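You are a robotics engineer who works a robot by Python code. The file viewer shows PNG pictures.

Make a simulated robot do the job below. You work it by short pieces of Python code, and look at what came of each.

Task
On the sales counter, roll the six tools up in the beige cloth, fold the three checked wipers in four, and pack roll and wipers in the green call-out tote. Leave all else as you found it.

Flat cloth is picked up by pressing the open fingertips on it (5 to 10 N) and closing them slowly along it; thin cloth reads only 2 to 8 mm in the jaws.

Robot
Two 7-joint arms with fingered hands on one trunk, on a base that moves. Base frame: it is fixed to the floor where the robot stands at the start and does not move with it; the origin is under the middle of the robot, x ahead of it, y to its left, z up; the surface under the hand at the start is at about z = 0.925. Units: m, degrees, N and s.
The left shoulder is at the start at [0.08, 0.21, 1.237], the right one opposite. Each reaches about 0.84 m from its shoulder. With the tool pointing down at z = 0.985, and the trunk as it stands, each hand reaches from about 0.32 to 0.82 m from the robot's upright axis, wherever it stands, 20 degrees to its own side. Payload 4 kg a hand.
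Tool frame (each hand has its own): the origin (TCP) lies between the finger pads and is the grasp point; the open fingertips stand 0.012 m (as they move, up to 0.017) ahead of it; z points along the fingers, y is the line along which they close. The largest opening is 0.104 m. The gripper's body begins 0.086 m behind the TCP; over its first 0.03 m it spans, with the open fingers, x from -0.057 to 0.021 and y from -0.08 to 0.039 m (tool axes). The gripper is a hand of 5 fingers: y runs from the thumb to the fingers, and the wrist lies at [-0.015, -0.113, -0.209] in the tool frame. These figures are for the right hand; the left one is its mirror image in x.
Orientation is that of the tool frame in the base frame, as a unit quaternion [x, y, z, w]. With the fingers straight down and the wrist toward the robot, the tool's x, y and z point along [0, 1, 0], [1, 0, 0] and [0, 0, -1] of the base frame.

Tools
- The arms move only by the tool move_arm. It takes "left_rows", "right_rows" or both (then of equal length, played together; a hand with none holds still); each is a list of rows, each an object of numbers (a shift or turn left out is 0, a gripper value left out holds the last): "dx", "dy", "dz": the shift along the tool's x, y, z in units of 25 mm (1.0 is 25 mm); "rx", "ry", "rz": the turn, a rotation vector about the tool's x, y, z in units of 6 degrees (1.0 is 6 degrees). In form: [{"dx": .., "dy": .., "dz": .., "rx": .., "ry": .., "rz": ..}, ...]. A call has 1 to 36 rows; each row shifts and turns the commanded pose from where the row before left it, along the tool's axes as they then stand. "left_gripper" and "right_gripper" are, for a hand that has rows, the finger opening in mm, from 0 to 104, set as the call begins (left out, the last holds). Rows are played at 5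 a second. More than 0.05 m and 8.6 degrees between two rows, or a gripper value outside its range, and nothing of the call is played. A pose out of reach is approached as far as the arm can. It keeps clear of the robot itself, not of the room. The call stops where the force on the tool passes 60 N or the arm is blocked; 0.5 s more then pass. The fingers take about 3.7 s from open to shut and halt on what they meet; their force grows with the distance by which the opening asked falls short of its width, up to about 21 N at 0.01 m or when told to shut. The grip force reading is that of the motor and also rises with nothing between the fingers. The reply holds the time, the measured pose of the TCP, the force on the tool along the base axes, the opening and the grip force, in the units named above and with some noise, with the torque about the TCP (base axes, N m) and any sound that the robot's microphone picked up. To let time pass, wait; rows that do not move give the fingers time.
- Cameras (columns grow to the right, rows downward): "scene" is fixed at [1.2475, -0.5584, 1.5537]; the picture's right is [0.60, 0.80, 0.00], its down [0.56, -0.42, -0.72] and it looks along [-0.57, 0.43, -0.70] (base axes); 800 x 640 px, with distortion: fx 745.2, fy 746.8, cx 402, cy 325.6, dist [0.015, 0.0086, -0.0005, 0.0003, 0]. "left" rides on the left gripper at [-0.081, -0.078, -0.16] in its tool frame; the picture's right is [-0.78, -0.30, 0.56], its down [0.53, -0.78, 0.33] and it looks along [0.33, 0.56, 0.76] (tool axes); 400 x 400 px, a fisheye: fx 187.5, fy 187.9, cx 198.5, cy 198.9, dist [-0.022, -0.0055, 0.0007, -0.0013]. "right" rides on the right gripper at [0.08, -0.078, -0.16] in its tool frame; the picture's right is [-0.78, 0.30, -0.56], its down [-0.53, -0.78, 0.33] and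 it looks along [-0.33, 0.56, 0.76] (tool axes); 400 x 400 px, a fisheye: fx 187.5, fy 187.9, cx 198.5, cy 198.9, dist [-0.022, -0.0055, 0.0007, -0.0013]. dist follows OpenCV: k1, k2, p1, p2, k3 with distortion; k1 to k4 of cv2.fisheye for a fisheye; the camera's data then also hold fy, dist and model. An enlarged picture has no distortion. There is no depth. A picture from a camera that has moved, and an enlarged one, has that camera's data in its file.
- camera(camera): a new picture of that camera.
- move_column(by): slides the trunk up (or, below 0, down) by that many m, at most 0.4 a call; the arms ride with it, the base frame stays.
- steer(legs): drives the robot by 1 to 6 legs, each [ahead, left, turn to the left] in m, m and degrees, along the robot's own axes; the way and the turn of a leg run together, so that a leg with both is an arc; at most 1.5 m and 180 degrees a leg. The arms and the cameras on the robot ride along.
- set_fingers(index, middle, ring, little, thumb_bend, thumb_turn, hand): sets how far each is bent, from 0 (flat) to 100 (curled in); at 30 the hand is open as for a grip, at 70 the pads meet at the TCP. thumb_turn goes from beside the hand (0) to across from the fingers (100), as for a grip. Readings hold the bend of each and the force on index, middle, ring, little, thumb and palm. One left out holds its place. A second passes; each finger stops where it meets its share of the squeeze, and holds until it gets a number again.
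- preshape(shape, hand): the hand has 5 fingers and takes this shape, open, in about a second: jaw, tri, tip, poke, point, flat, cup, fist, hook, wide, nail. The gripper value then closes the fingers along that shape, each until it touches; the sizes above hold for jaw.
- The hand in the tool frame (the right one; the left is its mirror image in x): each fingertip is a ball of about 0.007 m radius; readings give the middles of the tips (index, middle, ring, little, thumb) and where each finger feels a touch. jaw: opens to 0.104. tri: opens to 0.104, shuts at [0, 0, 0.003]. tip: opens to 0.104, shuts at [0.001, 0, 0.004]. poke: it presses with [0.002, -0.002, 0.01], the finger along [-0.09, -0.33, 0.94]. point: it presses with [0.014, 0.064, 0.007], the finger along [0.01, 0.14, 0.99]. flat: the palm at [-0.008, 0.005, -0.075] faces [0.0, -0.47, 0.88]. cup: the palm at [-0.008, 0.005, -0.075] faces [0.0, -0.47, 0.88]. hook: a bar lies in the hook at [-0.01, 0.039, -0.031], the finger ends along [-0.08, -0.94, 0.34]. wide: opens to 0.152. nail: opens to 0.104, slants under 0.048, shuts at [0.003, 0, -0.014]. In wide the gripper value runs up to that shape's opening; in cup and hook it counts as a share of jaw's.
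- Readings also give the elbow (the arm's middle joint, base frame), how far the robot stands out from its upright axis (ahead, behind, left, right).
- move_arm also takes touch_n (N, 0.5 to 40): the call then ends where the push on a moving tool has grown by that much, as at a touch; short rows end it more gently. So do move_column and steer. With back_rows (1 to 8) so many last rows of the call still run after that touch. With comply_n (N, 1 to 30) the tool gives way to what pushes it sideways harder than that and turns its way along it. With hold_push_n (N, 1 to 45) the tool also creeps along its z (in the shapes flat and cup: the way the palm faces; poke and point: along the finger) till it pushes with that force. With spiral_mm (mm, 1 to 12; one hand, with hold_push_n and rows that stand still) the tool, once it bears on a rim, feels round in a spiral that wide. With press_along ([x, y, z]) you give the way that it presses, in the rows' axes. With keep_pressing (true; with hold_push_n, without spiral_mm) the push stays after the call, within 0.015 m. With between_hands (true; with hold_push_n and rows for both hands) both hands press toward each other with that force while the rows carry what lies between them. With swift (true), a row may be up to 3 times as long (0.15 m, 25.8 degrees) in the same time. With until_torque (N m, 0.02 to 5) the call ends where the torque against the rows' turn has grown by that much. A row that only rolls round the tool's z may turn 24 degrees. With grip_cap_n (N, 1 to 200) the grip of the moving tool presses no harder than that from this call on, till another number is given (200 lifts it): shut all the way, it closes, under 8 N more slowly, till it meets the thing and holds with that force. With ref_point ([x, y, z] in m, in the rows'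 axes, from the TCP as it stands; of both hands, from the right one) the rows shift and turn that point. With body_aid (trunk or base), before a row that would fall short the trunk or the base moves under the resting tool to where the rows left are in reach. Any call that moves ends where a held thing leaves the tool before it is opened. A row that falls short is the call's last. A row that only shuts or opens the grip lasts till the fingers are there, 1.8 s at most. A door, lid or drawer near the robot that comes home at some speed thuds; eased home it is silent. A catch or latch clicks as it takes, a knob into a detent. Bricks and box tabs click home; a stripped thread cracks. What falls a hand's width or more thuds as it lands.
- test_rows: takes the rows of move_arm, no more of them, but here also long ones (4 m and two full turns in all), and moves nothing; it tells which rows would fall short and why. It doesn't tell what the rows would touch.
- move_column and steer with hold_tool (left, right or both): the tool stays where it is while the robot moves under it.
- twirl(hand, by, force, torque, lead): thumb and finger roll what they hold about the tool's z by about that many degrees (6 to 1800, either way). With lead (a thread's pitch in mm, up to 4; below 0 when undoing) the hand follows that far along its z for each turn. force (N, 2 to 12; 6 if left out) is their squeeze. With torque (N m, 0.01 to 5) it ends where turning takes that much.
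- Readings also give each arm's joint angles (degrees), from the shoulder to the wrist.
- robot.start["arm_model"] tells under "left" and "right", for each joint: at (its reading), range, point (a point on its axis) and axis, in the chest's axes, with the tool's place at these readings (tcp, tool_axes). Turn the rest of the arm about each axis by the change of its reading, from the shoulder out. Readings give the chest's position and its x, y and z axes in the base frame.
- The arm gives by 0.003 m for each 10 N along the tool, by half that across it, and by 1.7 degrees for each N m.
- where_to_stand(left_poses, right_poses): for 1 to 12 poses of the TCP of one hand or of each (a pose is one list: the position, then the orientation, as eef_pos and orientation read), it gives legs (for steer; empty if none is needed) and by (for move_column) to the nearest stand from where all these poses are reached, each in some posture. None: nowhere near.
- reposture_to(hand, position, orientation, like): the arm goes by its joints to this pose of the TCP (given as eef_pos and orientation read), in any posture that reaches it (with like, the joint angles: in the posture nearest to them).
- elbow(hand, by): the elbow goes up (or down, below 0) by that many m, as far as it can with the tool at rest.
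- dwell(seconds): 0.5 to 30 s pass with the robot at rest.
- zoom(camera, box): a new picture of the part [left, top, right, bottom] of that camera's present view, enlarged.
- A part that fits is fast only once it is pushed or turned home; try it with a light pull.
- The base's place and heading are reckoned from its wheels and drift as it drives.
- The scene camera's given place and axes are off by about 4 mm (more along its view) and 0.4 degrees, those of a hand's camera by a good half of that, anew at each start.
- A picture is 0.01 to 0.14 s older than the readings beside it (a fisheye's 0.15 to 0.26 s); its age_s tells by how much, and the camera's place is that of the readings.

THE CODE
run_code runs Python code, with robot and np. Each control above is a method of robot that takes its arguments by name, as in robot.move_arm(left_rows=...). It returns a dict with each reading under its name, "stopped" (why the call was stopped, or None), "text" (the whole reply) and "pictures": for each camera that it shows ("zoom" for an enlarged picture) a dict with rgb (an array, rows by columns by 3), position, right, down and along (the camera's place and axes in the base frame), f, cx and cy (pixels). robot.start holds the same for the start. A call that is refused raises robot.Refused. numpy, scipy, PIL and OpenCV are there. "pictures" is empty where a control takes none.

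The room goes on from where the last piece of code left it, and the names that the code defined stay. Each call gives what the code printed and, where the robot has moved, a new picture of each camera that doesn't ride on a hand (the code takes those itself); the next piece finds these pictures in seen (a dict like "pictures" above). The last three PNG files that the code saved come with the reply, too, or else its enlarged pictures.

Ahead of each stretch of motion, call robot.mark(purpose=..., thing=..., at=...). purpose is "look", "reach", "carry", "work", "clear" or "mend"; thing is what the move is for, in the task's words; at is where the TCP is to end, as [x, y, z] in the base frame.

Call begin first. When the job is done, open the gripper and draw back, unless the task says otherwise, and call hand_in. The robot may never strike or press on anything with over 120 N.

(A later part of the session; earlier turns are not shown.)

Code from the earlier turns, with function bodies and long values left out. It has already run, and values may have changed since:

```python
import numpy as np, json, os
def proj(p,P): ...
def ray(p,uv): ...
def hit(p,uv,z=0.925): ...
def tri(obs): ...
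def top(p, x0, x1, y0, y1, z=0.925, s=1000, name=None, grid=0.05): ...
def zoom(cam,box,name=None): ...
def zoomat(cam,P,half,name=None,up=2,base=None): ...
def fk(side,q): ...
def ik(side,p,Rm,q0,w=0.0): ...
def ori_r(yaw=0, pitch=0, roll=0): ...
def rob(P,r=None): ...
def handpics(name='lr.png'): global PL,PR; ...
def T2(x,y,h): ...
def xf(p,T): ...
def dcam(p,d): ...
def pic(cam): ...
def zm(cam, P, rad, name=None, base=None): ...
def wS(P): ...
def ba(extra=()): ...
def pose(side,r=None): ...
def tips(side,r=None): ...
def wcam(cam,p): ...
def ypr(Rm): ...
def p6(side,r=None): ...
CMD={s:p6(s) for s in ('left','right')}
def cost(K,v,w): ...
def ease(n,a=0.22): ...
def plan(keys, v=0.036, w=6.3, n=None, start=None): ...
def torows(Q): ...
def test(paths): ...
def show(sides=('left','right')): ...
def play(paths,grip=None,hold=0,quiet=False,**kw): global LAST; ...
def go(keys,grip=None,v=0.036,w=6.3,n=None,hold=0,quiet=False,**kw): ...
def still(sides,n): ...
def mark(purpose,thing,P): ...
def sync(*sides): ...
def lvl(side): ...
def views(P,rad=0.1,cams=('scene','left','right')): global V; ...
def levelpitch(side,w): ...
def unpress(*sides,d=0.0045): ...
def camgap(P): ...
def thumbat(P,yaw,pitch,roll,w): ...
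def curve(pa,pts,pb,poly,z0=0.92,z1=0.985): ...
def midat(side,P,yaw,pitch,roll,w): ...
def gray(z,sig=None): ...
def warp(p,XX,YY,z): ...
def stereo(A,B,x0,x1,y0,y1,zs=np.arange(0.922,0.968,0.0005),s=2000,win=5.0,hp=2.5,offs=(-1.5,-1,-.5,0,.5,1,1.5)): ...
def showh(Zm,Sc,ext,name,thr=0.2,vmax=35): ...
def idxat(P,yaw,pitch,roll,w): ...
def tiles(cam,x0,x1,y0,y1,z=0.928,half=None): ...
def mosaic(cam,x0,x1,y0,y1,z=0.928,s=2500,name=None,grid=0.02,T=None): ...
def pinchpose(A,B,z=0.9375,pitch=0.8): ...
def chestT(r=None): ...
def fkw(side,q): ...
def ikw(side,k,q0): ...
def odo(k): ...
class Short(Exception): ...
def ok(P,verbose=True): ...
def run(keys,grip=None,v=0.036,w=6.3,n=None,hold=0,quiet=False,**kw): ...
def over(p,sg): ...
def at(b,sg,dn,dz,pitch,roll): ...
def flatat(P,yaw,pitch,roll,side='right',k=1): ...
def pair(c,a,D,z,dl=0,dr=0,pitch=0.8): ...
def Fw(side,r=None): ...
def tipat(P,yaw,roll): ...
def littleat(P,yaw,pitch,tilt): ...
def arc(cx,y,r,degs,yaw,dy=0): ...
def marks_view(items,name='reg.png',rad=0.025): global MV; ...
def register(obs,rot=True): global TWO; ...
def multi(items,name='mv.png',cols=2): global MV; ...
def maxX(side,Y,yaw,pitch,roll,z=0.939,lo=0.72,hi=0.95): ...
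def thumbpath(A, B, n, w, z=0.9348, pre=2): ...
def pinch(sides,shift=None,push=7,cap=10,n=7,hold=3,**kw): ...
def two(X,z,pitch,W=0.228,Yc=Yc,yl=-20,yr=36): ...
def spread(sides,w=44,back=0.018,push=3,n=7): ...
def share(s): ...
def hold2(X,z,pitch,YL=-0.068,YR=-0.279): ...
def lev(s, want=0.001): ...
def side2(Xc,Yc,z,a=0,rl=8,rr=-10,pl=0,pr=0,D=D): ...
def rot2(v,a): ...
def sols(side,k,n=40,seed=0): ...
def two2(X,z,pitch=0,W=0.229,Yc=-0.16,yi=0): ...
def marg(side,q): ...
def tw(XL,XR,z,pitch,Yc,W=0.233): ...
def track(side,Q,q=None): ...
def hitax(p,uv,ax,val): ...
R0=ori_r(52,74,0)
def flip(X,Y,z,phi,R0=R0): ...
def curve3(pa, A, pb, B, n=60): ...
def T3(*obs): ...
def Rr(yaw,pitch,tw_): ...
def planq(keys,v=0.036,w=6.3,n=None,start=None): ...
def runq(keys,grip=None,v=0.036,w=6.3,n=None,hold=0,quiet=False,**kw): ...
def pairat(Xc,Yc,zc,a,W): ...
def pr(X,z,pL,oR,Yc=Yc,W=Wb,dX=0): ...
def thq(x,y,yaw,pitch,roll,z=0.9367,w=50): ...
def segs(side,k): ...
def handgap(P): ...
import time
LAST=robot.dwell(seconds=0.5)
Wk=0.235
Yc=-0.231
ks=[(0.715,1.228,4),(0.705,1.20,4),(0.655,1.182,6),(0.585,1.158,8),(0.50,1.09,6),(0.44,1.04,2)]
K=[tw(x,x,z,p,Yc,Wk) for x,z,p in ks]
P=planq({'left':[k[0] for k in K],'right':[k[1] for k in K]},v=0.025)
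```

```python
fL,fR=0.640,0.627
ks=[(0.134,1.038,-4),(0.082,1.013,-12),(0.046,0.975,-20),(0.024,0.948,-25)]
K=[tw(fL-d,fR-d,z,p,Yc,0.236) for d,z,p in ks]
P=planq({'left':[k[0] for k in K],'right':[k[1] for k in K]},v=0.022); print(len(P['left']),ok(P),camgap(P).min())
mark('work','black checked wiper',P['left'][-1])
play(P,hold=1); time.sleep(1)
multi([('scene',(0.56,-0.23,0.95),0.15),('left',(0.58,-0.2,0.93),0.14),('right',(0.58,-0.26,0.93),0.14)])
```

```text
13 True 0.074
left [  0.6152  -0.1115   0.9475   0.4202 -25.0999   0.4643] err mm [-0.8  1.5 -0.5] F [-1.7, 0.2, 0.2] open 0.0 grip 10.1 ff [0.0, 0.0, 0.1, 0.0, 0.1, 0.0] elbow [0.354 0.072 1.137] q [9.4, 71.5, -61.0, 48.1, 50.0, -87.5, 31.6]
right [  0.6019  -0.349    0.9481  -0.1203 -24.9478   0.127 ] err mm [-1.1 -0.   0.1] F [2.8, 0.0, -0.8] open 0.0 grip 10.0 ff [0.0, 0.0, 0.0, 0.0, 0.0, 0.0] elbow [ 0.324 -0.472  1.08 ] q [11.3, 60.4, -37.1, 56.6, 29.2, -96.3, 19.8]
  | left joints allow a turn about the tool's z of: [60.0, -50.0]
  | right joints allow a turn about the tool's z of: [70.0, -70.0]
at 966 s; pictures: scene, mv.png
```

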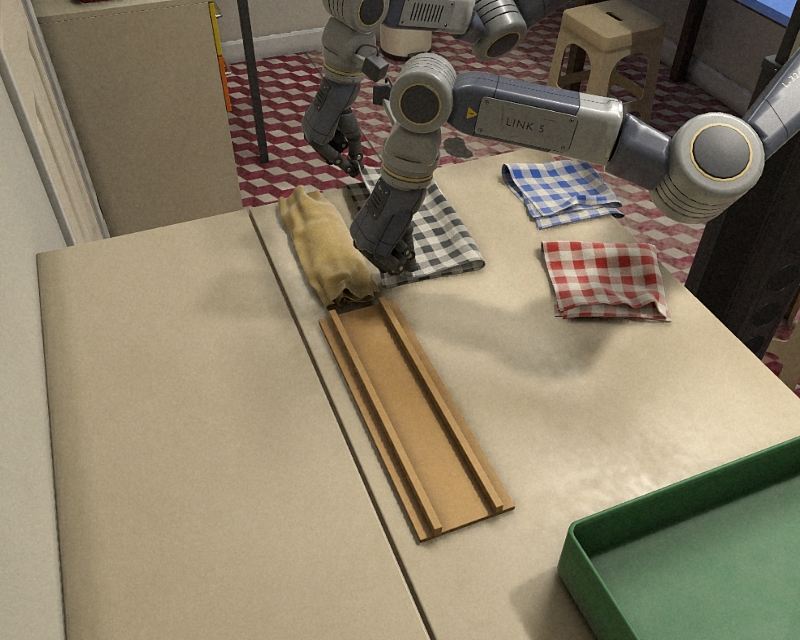

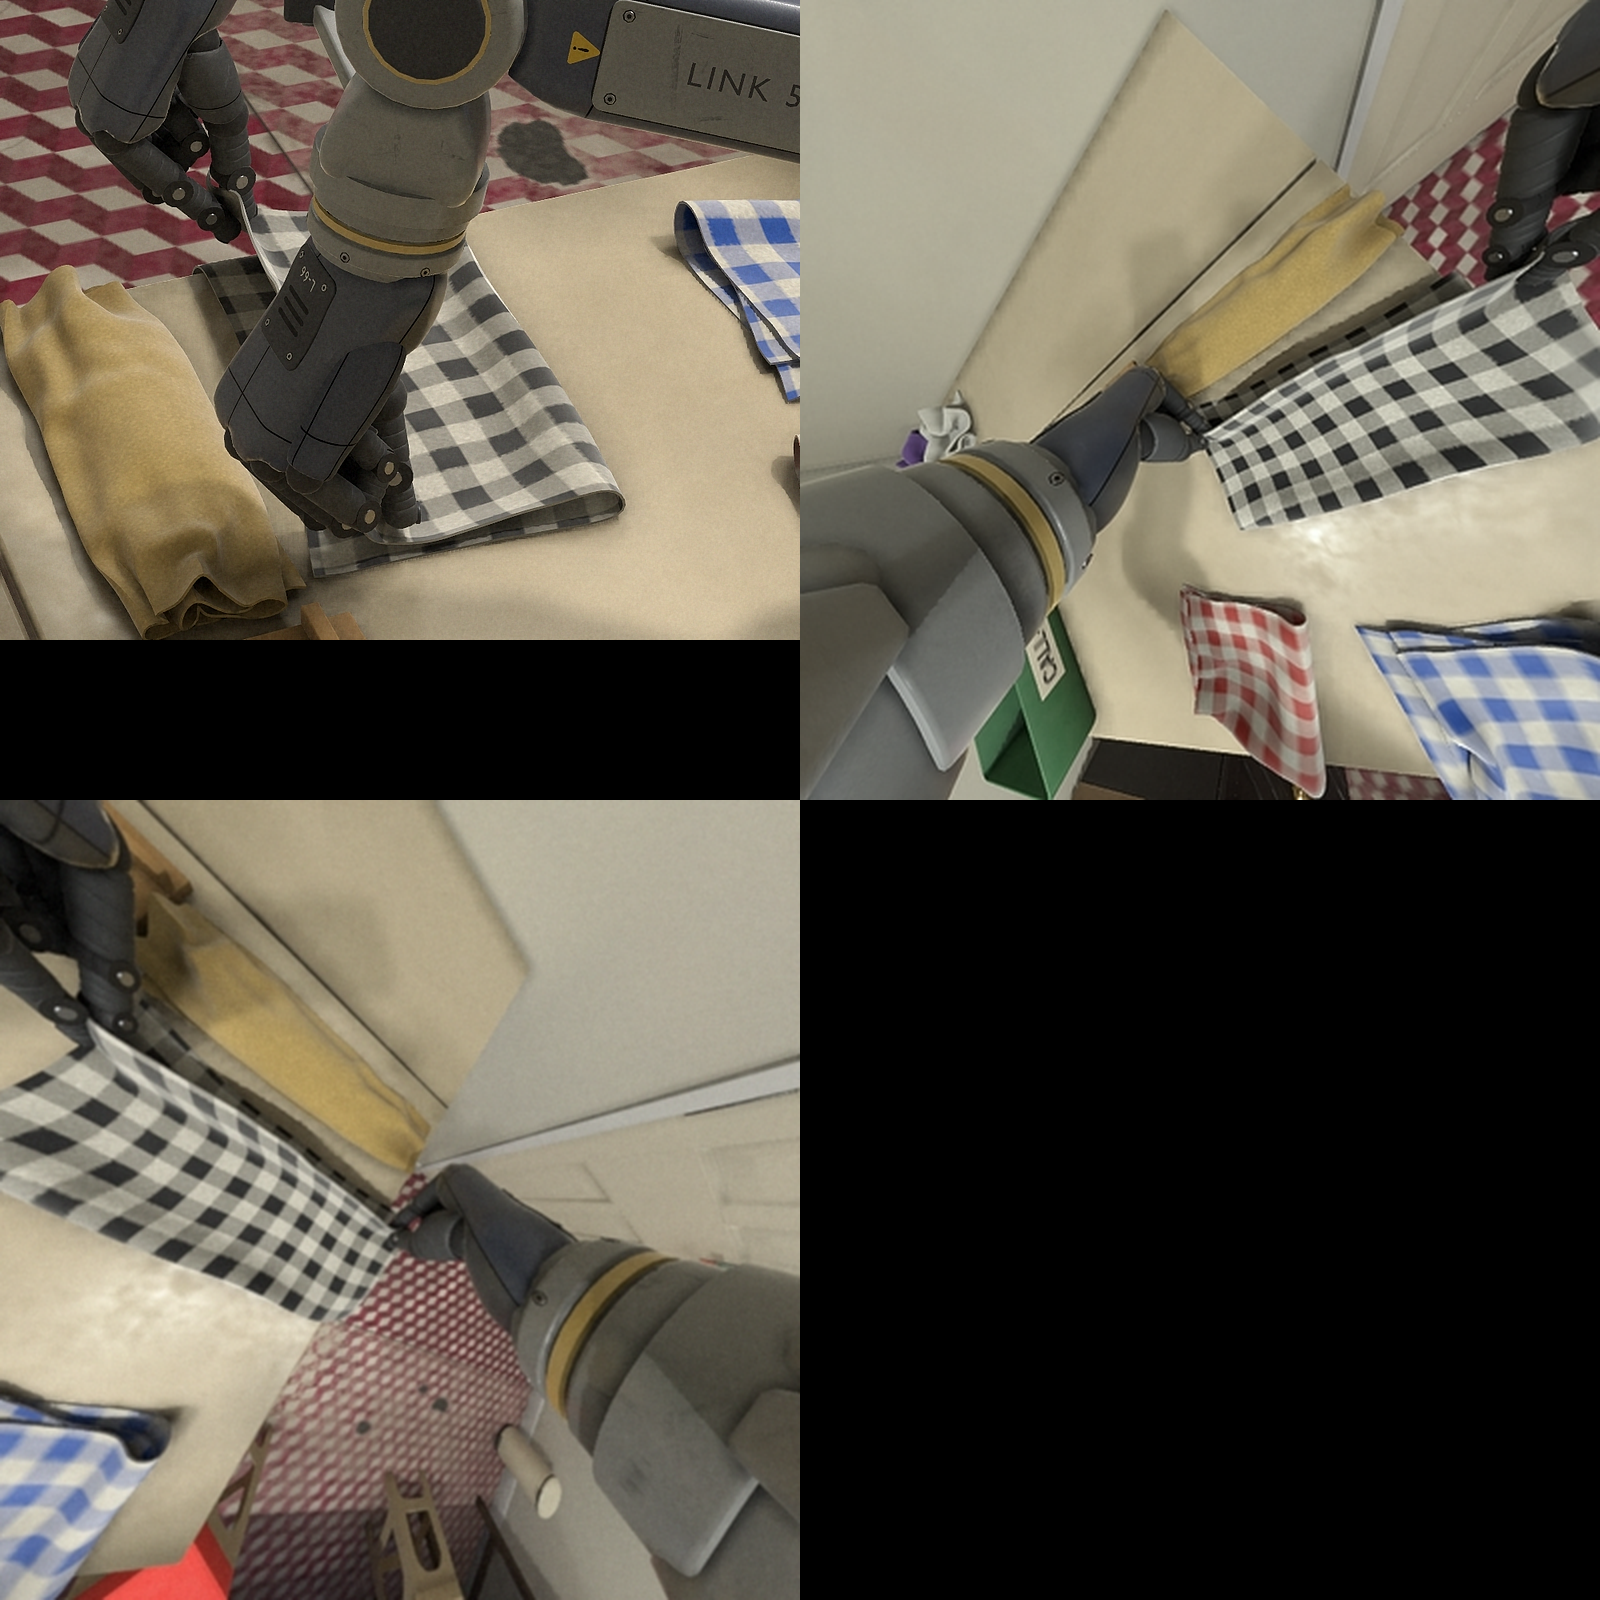

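```python
print('far L',np.round(hit(MV[0],(314,577),0.927),3),'fold L',T3((625,503),(1240,529)))
print('far R',np.round(hit(MV[0],(195,268),0.927),3),'fold R',np.round(hit(MV[2],(315,525),0.933),3),np.round(hit(MV[2],(150,450),0.933),3),np.round(hit(MV[2],(0,385),0.933),3))
print('top edge mid',np.round(hit(MV[1],(520,350),0.945),3),np.round(hit(MV[2],(250,330),0.945),3))
```

```text
far L [ 0.651 -0.099  0.927] fold L (array([ 0.5119, -0.0885,  0.9345]), array([0.5, 0.5]))
far R [ 0.625 -0.339  0.927] fold R [ 0.491 -0.33   0.933] [ 0.504 -0.195  0.933] [ 0.51  -0.12   0.933]
top edge mid [ 0.624 -0.24   0.945] [ 0.613 -0.199  0.945]
at 966 s; pictures: none, as the robot has not moved
```

```python
l0=CMD['left'].copy(); r0=CMD['right'].copy()
P1=planq({'left':[l0+[0.004,0,0.004,0,0,0],l0+[0.014,0.002,0.018,0,2,0]],'right':[r0+[0.004,0,0.003,0,0,0],r0+[0.016,-0.003,0.016,0,2,0]]},n=5)
st={s:P1[s][-1] for s in P1}
P2=planq({'left':[(0.628,-0.095,1.0,2,-18,0),(0.58,0.0,1.08,10,-8,0),(0.51,0.13,1.12,20,0,0),(0.46,0.22,1.13,25,5,0)],
          'right':[(0.62,-0.375,0.995,4,-15,0),(0.595,-0.42,0.995,20,15,0),(0.56,-0.44,0.95,42,55,0),(0.535,-0.412,0.912,52,78,0)]},start=st)
P={s:np.vstack([P1[s][:1],P1[s],P2[s][1:]]) for s in P1}
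print(len(P['left']),ok(P),camgap(P).min())
mark('reach','black checked wiper',P['right'][-1])
if ok(P):
    play(P,grip={'left':30,'right':44}); time.sleep(1)
    multi([('scene',(0.56,-0.25,0.93),0.15),('right',(0.555,-0.35,0.92),0.1),('left',(0.45,0.4,0.95),0.3),('left',(0.2,0.4,0.9),0.35)])
```

```text
29 True 0.076
left [ 0.4596  0.22    1.1328 25.1241  5.1054  0.4807] err mm [-0.4 -0.   2.8] F [-1.9, -0.4, -1.5] open 0.0326 grip 0.0 ff [0.0, 0.0, 0.1, 0.0, 0.0, 0.0] elbow [0.15  0.274 1.115] q [72.2, 67.9, -47.4, 109.0, 46.3, -102.6, 31.8]
right [ 0.5339 -0.4118  0.9109 49.8751 77.8951  1.8738] err mm [-1.1  0.2 -1.1] F [-1.8, -0.4, 0.0] open 0.0453 grip 0.1 ff [0.0, 0.0, 0.0, 0.0, 0.0, 0.0] elbow [ 0.149 -0.482  0.957] q [41.0, 23.0, -20.9, 42.3, 126.9, -90.1, -118.2]
  | left joints allow a turn about the tool's z of: [130.0, -60.0]
  | right joints allow a turn about the tool's z of: [270.0, -60.0]
at 973 s; pictures: scene, mv.png
```

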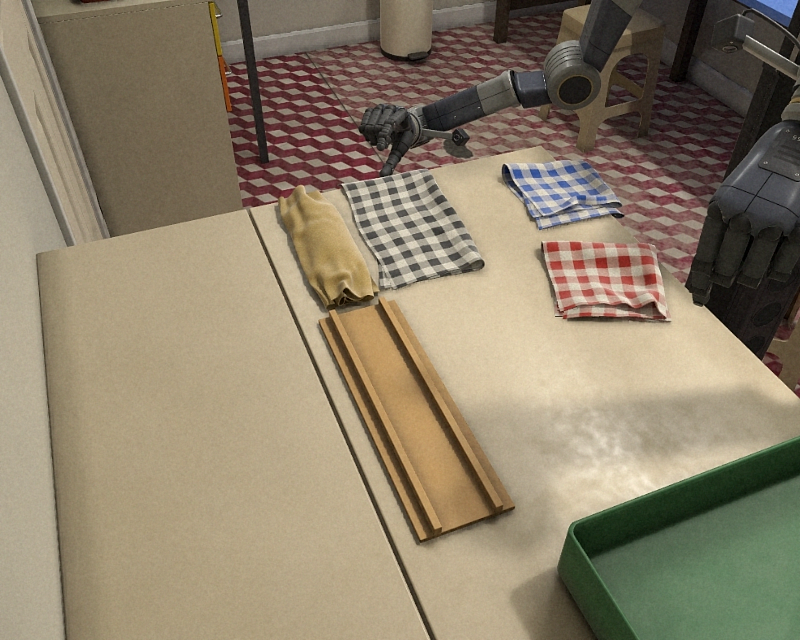

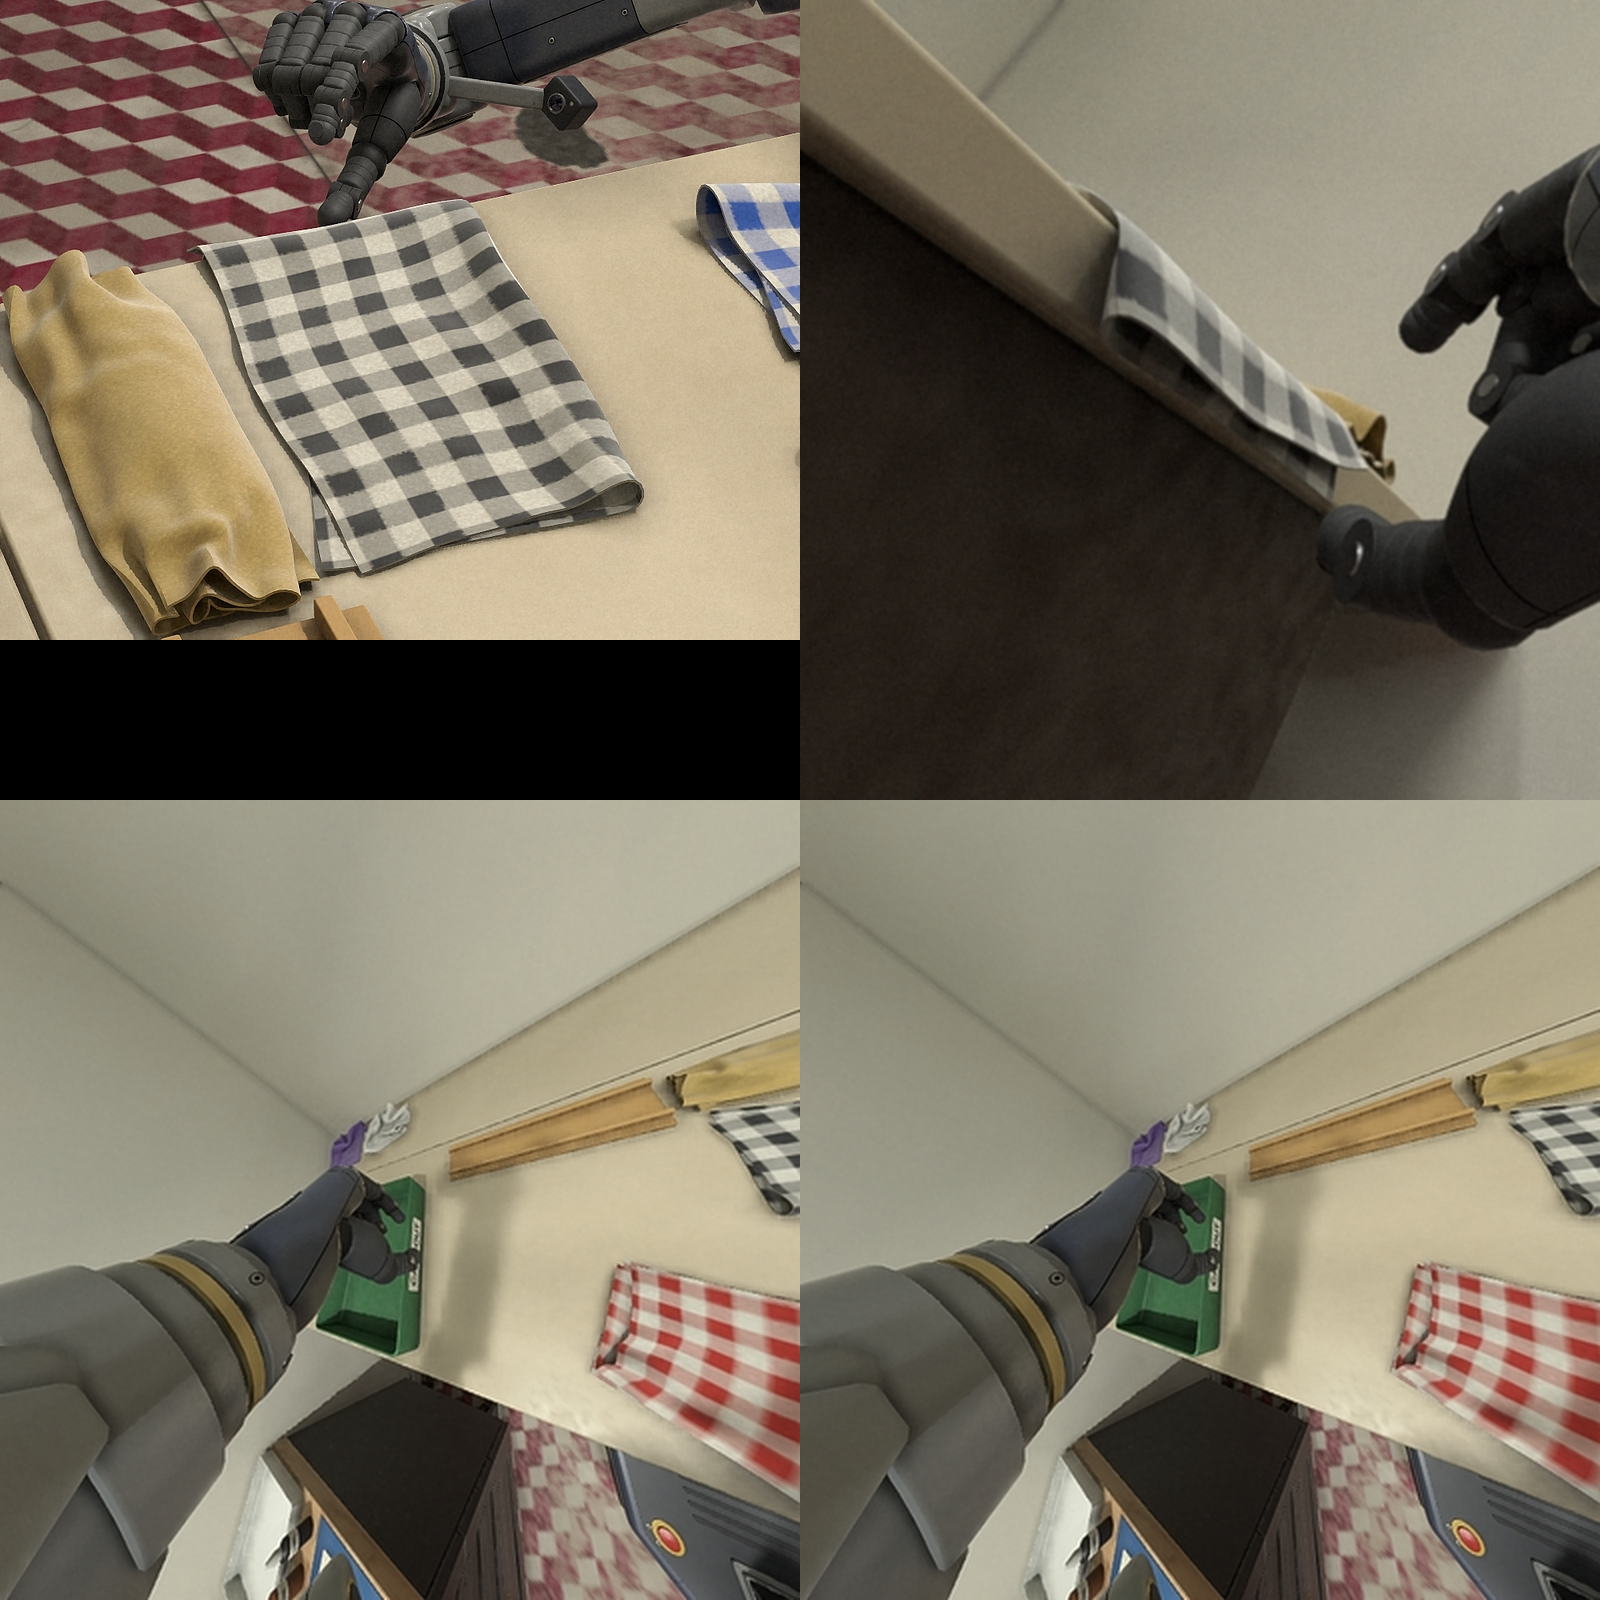

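```python
PL1=pic('left')
multi([('right',(0.56,-0.355,0.912),0.06),('scene',(0.56,-0.34,0.93),0.08)])
print(R0, ypr(R0))
```

```text
[[-0.788   0.1697  0.5918]
 [ 0.6157  0.2172  0.7575]
 [ 0.      0.9613 -0.2756]] [52. 74.  0.]
at 973 s; pictures: mv.png
```

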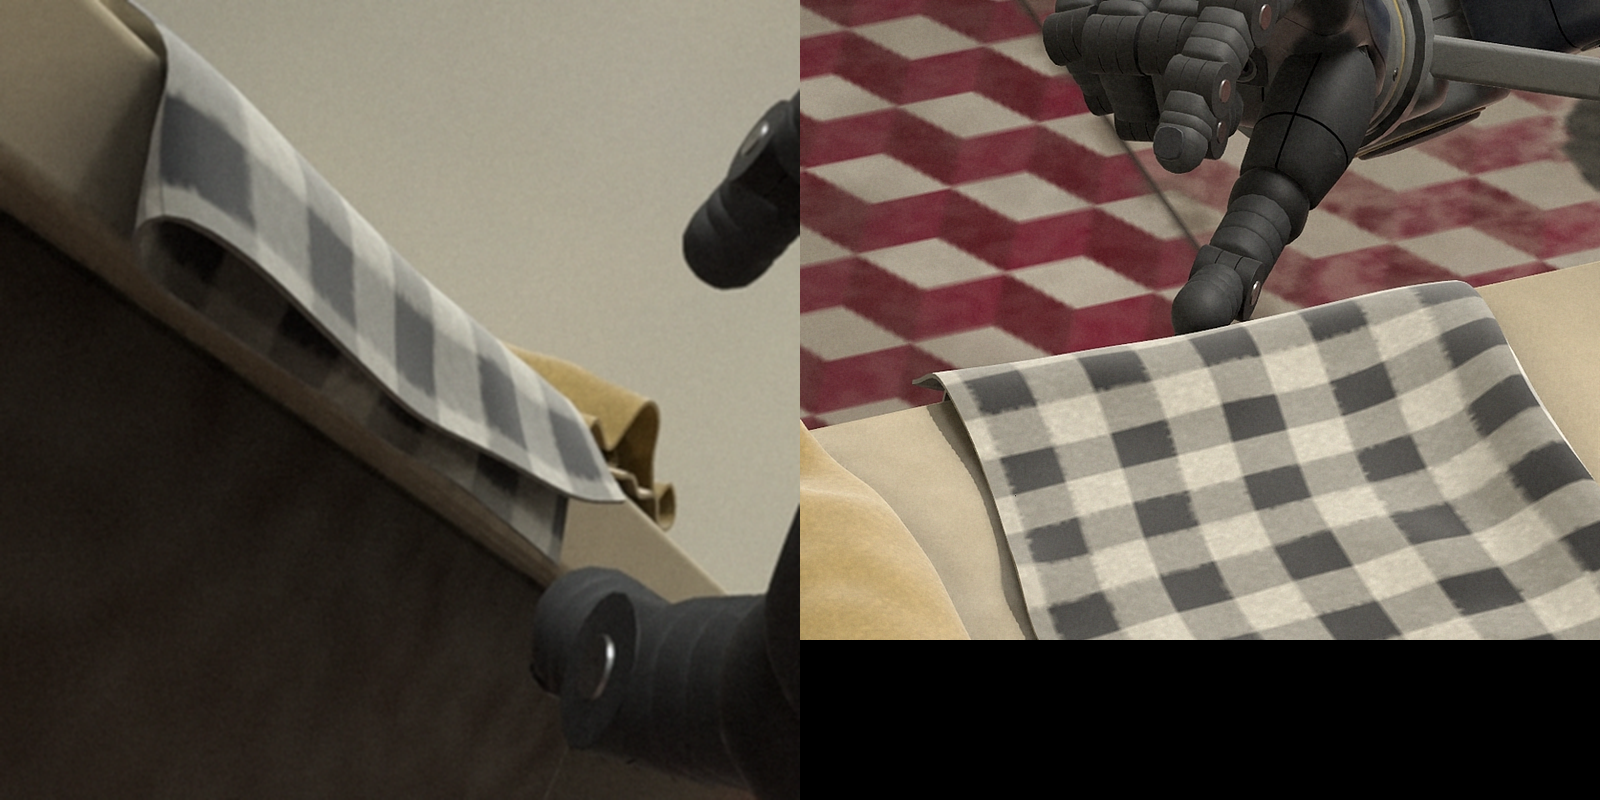

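```python
print('top far corner',T3((624,501),(912,383)))
for X in (0.55,0.56): print('top edge',[np.round(hitax(MV[0],uv,0,X),3) for uv in [(350,355),(400,405)]])
for Y in (-0.35,-0.355,-0.36): print(Y,'low edge',[np.round(hitax(MV[0],uv,1,Y),3) for uv in [(145,268),(250,350),(330,395),(400,455),(480,505),(560,565)]])
print('counter bottom edge',[np.round(hitax(MV[0],uv,1,-0.337),3) for uv in [(0,215),(200,365),(400,490)]])
print('counter top edge',[np.round(hitax(MV[0],uv,1,-0.337),3) for uv in [(120,15),(660,535),(720,592)]])
print(tips('right'))
```

```text
top far corner (array([ 0.6282, -0.3625,  0.9141]), array([0., 0.]))
top edge [array([ 0.55 , -0.345,  0.907]), array([ 0.55 , -0.359,  0.902])]
top edge [array([ 0.56 , -0.337,  0.909]), array([ 0.56 , -0.352,  0.904])]
-0.35 low edge [array([ 0.499, -0.35 ,  0.898]), array([ 0.524, -0.35 ,  0.897]), array([ 0.545, -0.35 ,  0.899]), array([ 0.569, -0.35 ,  0.898]), array([ 0.599, -0.35 ,  0.899]), array([ 0.638, -0.35 ,  0.899])]
-0.355 low edge [array([ 0.494, -0.355,  0.897]), array([ 0.518, -0.355,  0.896]), array([ 0.538, -0.355,  0.898]), array([ 0.562, -0.355,  0.897]), array([ 0.591, -0.355,  0.898]), array([ 0.629, -0.355,  0.898])]
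-0.36 low edge [array([ 0.489, -0.36 ,  0.896]), array([ 0.513, -0.36 ,  0.895]), array([ 0.532, -0.36 ,  0.897]), array([ 0.555, -0.36 ,  0.896]), array([ 0.583, -0.36 ,  0.897]), array([ 0.619, -0.36 ,  0.897])]
counter bottom edge [array([ 0.486, -0.337,  0.895]), array([ 0.53 , -0.337,  0.893]), array([ 0.592, -0.337,  0.895])]
counter top edge [array([ 0.483, -0.337,  0.925]), array([ 0.705, -0.337,  0.923]), array([ 0.758, -0.337,  0.922])]
[[ 0.5404 -0.4043  0.9383]
 [ 0.5114 -0.4544  0.9172]
 [ 0.5187 -0.4716  0.916 ]
 [ 0.525  -0.4838  0.9162]
 [ 0.5313 -0.4148  0.8808]]
at 973 s; pictures: none, as the robot has not moved
```

```python
Xm=0.558
runq({'right':[(Xm,-0.346,0.9135,52,78,0)]},v=0.02,quiet=True)
mark('work','black checked wiper',(Xm,-0.348,0.932))
a=CMD['right'].copy(); b=np.array([Xm,-0.348,0.932,52,74,0])
Q=np.array([a+(b-a)*t for t in [0,0.1,0.22,0.34,0.46,0.58,0.7,0.82,0.92,1,1,1,1]])
play({'right':Q},grip={'right':0},grip_cap_n=10)
multi([('right',(0.56,-0.35,0.925),0.06),('scene',(0.56,-0.34,0.93),0.08)])
```

```text
right [ 0.5572 -0.3479  0.9311 51.3129 74.4498  0.1244] err mm [-0.8  0.1 -0.9] F [-1.5, -1.3, -1.1] open 0.0 grip 9.7 ff [0.1, 0.0, 0.0, 0.1, 0.0, 0.1] elbow [ 0.141 -0.465  0.952] q [35.4, 19.4, -24.0, 54.1, 126.6, -76.4, -115.9]
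  | right joints allow a turn about the tool's z of: [70.0, -80.0]
at 977 s; pictures: scene, mv.png
```

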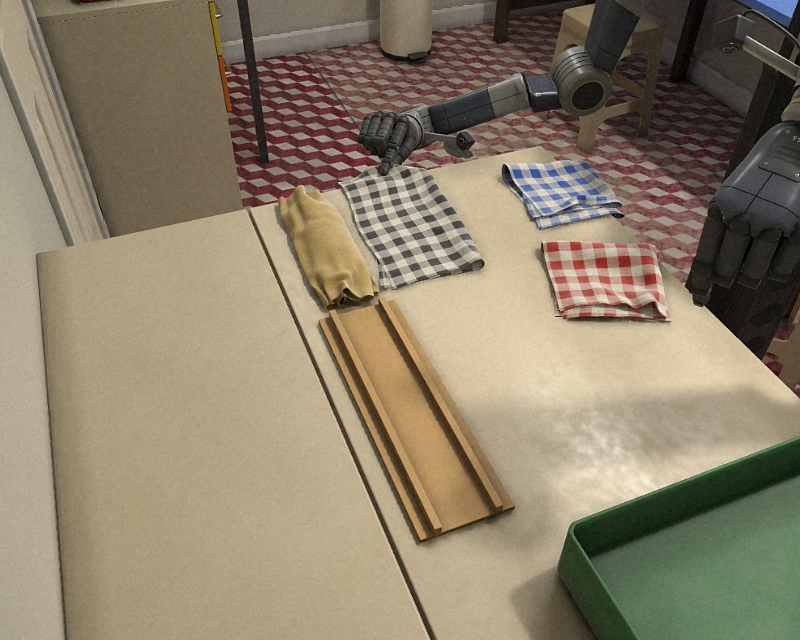

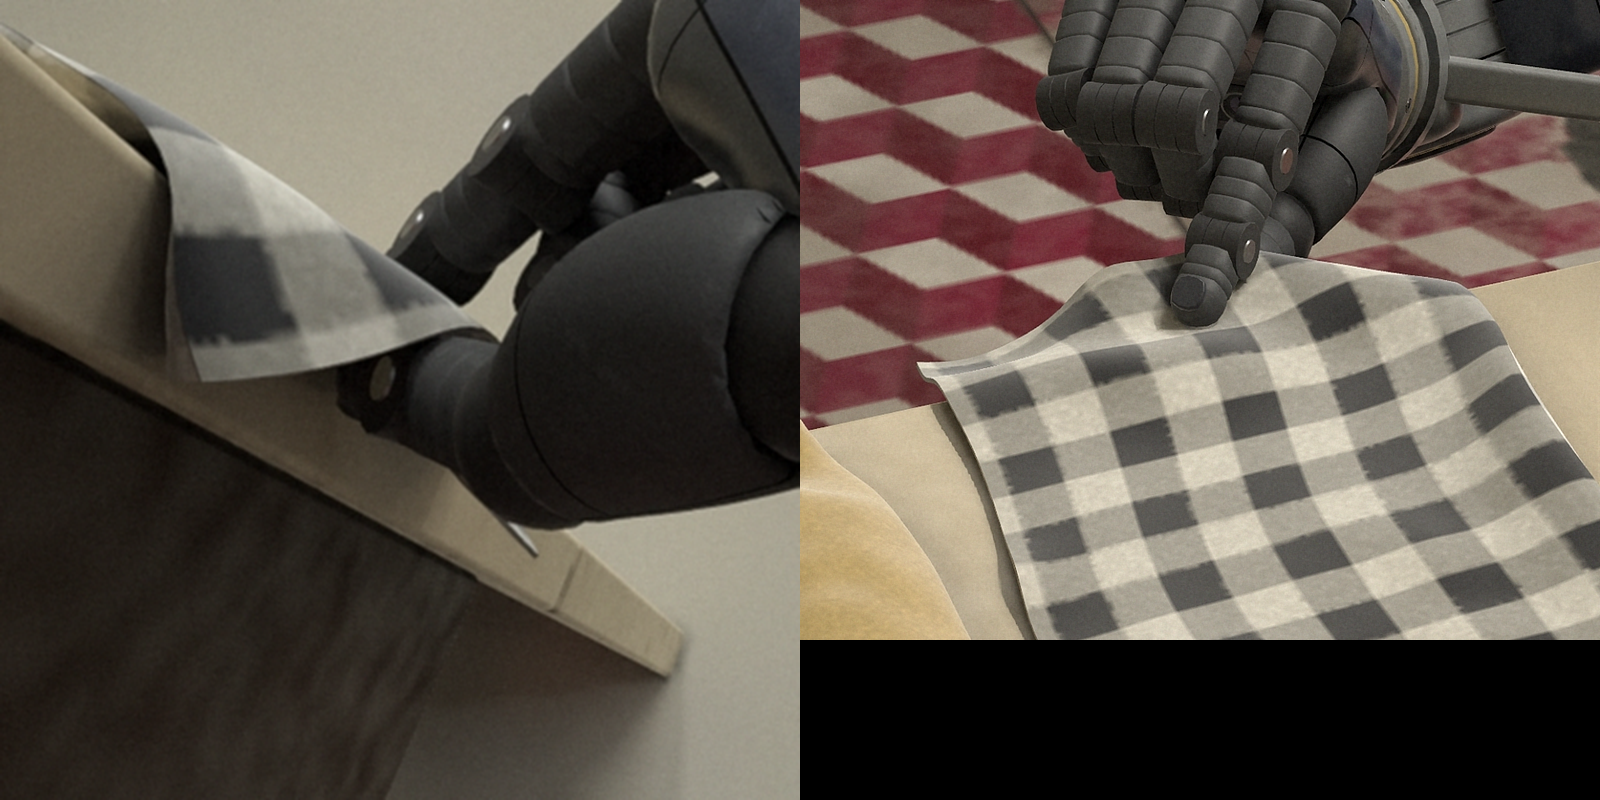

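```python
ks=[(-0.34,0.968,24),(-0.305,0.998,46),(-0.255,1.015,62),(-0.205,1.008,68),(-0.162,0.984,70),(-0.143,0.973,100),(-0.123,0.96,122)]
K=[flip(0.558+0.019*(Y+0.348)/0.225,Y,z,ph) for Y,z,ph in ks]
P=planq({'right':K},v=0.02); print(len(P['right']),ok(P))
Q=dict(P); Q['left']=np.array([CMD['left']]*len(P['right'])); print(handgap(Q).min())
if ok(P):
    mark('work','black checked wiper',K[-1])
    play(P,hold=1); time.sleep(1)
    multi([('scene',(0.57,-0.16,0.94),0.12),('right',(0.57,-0.16,0.93),0.13),('left',(0.57,-0.16,0.94),0.12)])
```

```text
30 True
0.148
right [  0.5776  -0.1227   0.96    76.1715 -43.5353 -45.8659] err mm [0.6 0.3 0. ] F [-2.3, -1.1, 0.9] open 0.0 grip 10.3 ff [0.0, 0.0, 0.0, 0.1, 0.1, 0.0] elbow [ 0.339 -0.344  1.106] q [-18.2, 65.1, -62.4, 56.3, 20.1, -86.6, -41.9]
  | right joints allow a turn about the tool's z of: [130.0, -40.0]
Traceback (most recent call last):
  File "code411", line 8, in <module>
    multi([('scene',(0.57,-0.16,0.94),0.12),('right',(0.57,-0.16,0.93),0.13),('left',(0.57,-0.16,0.94),0.12)])
    ~~~~~^^^^^^^^^^^^^^^^^^^^^^^^^^^^^^^^^^^^^^^^^^^^^^^^^^^^^^^^^^^^^^^^^^^^^^^^^^^^^^^^^^^^^^^^^^^^^^^^^^^^^
  File "code235", line 5, in multi
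    z=zm(cam,Pt,rad); MV.append(z); a=z['rgb']
  File "code15", line 26, in zm
    z=wcam(cam,robot.zoom(camera=cam,box=box)['pictures']['zoom'])
               ~~~~~~~~~~^^^^^^^^^^^^^^^^^^^^
Refused: 187650 is not a number from 0 to 400
at 984 s; pictures: scene, 3587_zoom.png, 3589_zoom.png
```

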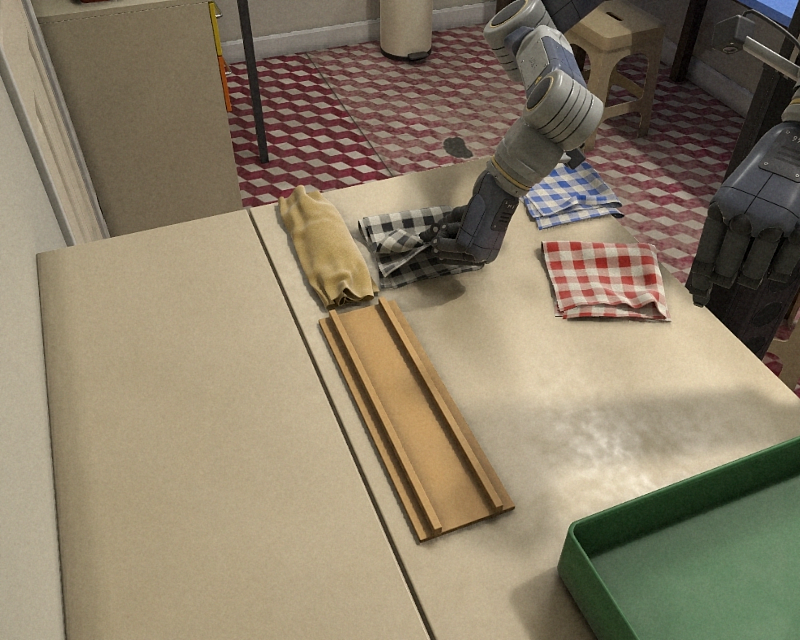

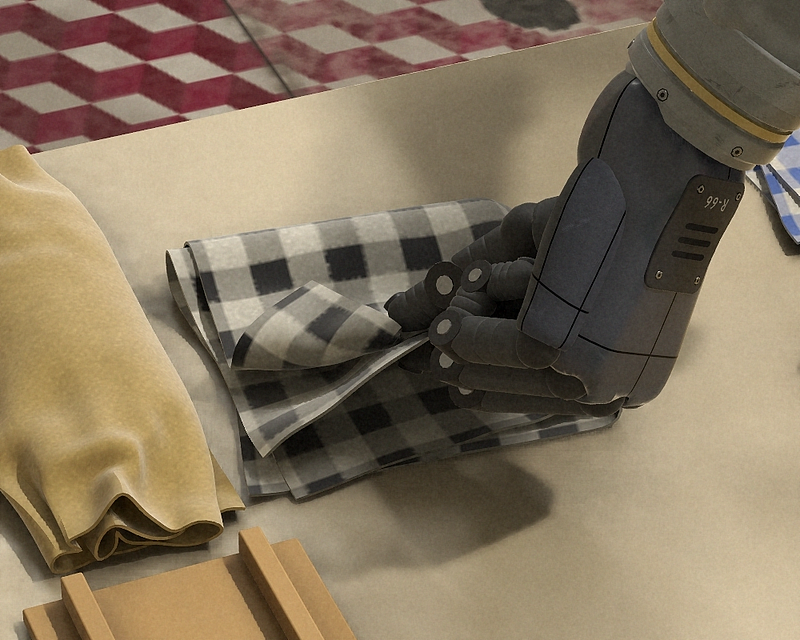

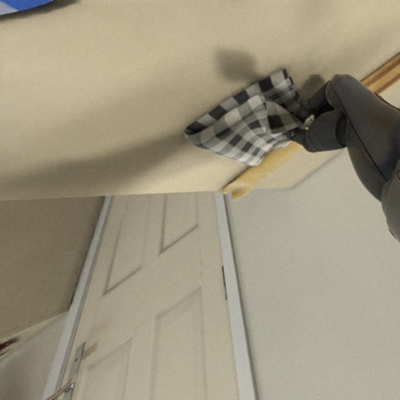

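```python
for uv,z in [((165,255),0.94),((490,202),0.942),((250,500),0.928),((295,502),0.929),((615,422),0.932)]: print(np.round(hit(MV[0],uv,z),3))
multi([('scene',(0.57,-0.16,0.94),0.10),('right',(0.57,-0.17,0.94),0.075)])
```

```text
[ 0.639 -0.23   0.94 ]
[ 0.509 -0.215  0.942]
[ 0.653 -0.097  0.928]
[ 0.639 -0.089  0.929]
[ 0.516 -0.086  0.932]
at 984 s; pictures: mv.png
```

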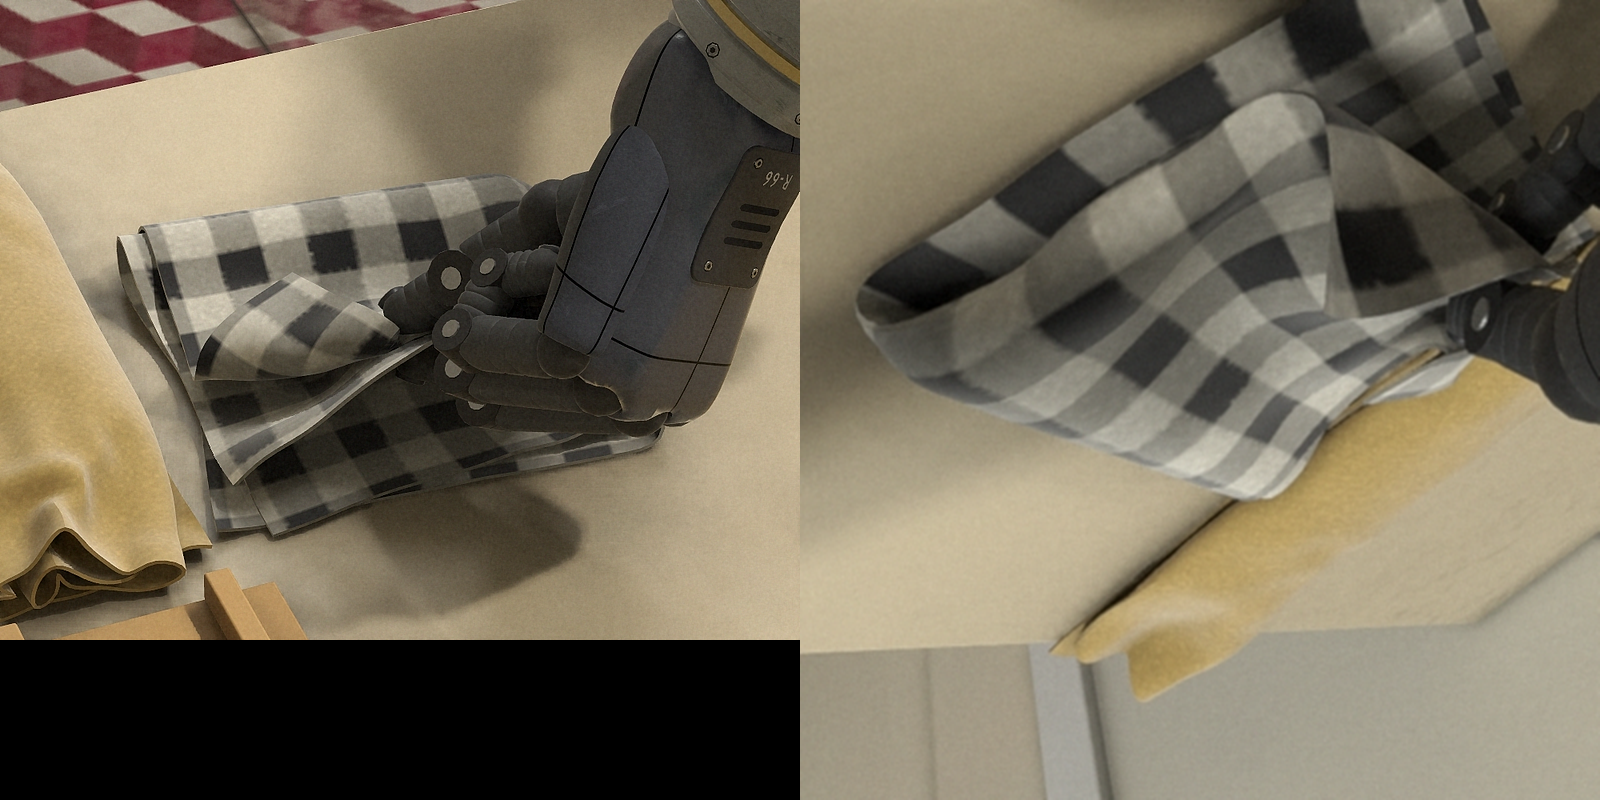

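```python
Xf=0.578
r0=CMD['right'].copy()
P1=planq({'right':[flip(Xf,-0.116,0.964,122)]},n=4)
P2=planq({'right':[flip(Xf,-0.084,0.973,118),flip(Xf,-0.07,1.015,95),(0.585,-0.15,1.075,32,-12,-14),(0.60,-0.27,1.08,8,0,0)]},start={'right':P1['right'][-1]})
P={'right':np.vstack([P1['right'],P2['right'][1:]])}
print(len(P['right']),ok(P))
Q=dict(P); Q['left']=np.array([CMD['left']]*len(P['right'])); print(handgap(Q).min())
if ok(P):
    mark('clear','black checked wiper',P['right'][-1])
    play(P,grip={'right':26}); time.sleep(2)
    multi([('scene',(0.57,-0.16,0.94),0.10),('right',(0.57,-0.16,0.93),0.12)])
```

```text
29 True
0.118
right [ 0.5997 -0.2706  1.0798  7.8135 -0.251   0.3281] err mm [-0.3 -0.6 -0.2] F [1.4, 0.7, 0.4] open 0.029 grip 0.1 ff [0.0, 0.0, 0.0, 0.0, 0.0, 0.0] elbow [ 0.327 -0.436  1.074] q [3.6, 59.5, -28.5, 82.3, 17.4, -99.2, 21.2]
  | right joints allow a turn about the tool's z of: [50.0, -110.0]
at 990 s; pictures: scene, mv.png
```

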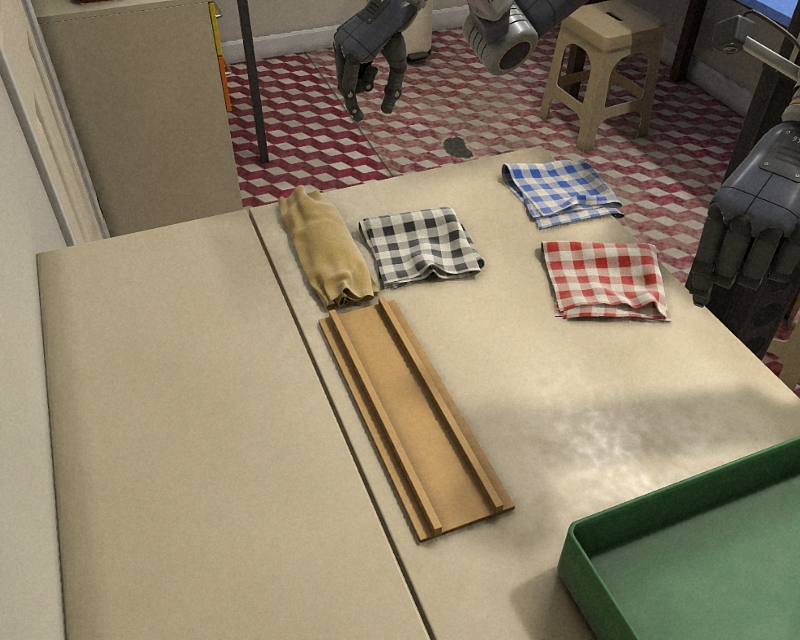

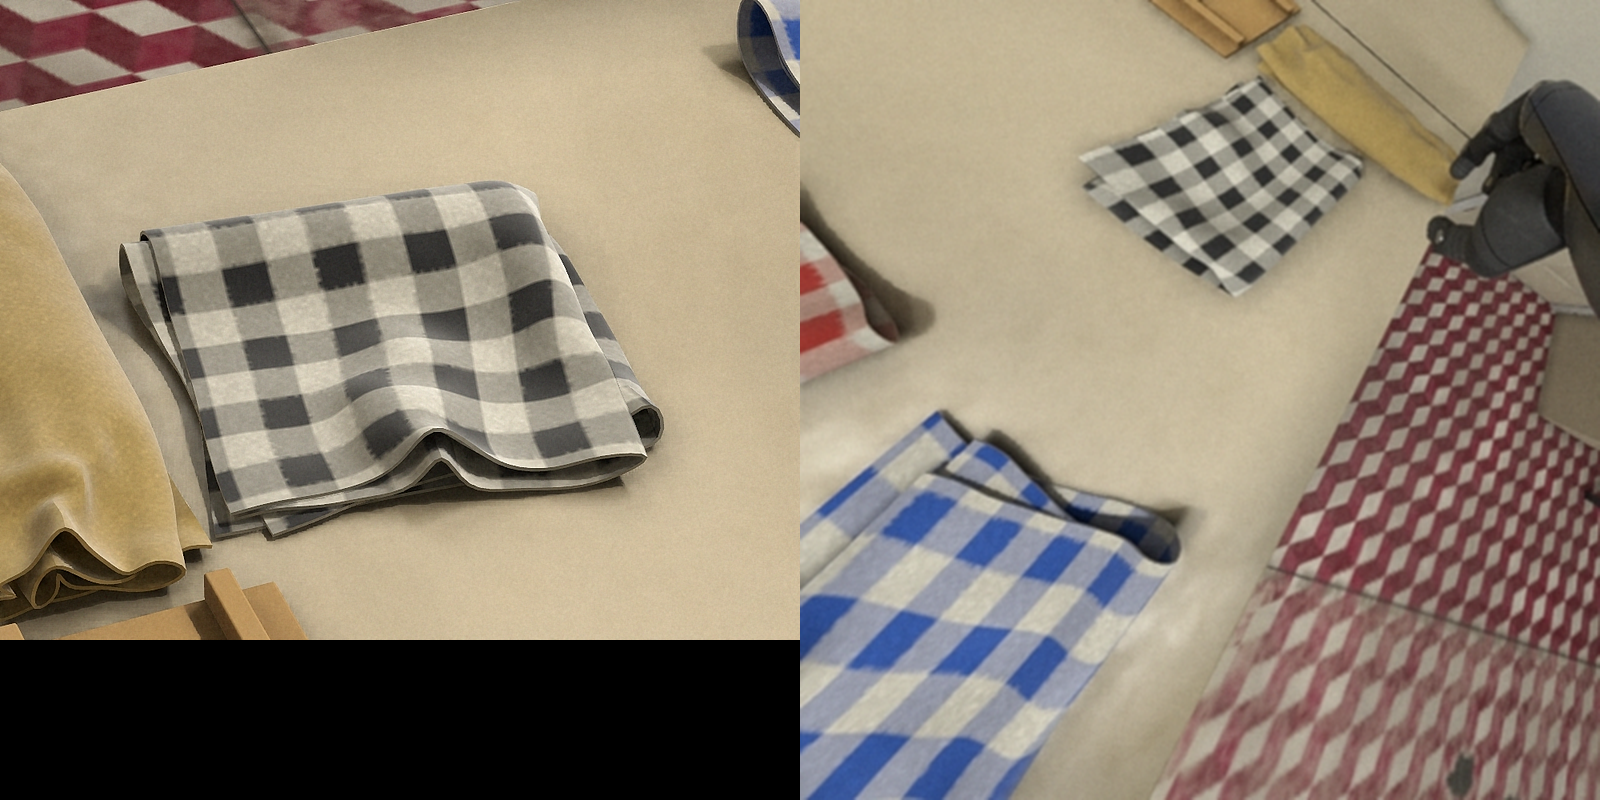

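```python
print(LAST['trunk travel left (down, up)'],LAST['stands out'],LAST['chest position'])
import itertools
def feas(X,Y,yaw,pitch,roll=0,z=0.915):
    zt=ori_r(yaw,pitch,roll)[:,2]; G=np.array([X,Y,z])
    pre=G-np.array([0.045,0,0])
    P=planq({'left':[np.r_[X+0.02,(Y+0.22)/2,1.1,(yaw+25)/2,20,roll/2],np.r_[pre+[0,0,0.06],yaw,pitch-12,roll],np.r_[pre,yaw,pitch,roll],np.r_[G,yaw,pitch,roll]]})
    return ok(P,False)
for X in (0.274,0.374):
  for Y in (-0.205,-0.1,0.0,0.15):
    print(X,Y,[(yaw,''.join(str(int(feas(X,Y,yaw,p))) for p in (45,60,72))) for yaw in (0,-15,-30,-45,-60)])
```

```text
[-0.616, 0.224] [0.65, 0.27, 0.55, 0.3] [0.7563, 0.5188, 1.241]
0.274 -0.205 [(0, '000'), (-15, '000'), (-30, '000'), (-45, '000'), (-60, '000')]
0.274 -0.1 [(0, '000'), (-15, '000'), (-30, '000'), (-45, '000'), (-60, '000')]
0.274 0.0 [(0, '000'), (-15, '000'), (-30, '000'), (-45, '000'), (-60, '000')]
0.274 0.15 [(0, '111'), (-15, '000'), (-30, '000'), (-45, '000'), (-60, '000')]
0.374 -0.205 [(0, '000'), (-15, '000'), (-30, '000'), (-45, '000'), (-60, '000')]
0.374 -0.1 [(0, '000'), (-15, '000'), (-30, '000'), (-45, '000'), (-60, '111')]
0.374 0.0 [(0, '000'), (-15, '000'), (-30, '111'), (-45, '111'), (-60, '111')]
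0.374 0.15 [(0, '111'), (-15, '111'), (-30, '111'), (-45, '111'), (-60, '111')]
at 990 s; pictures: scene
```

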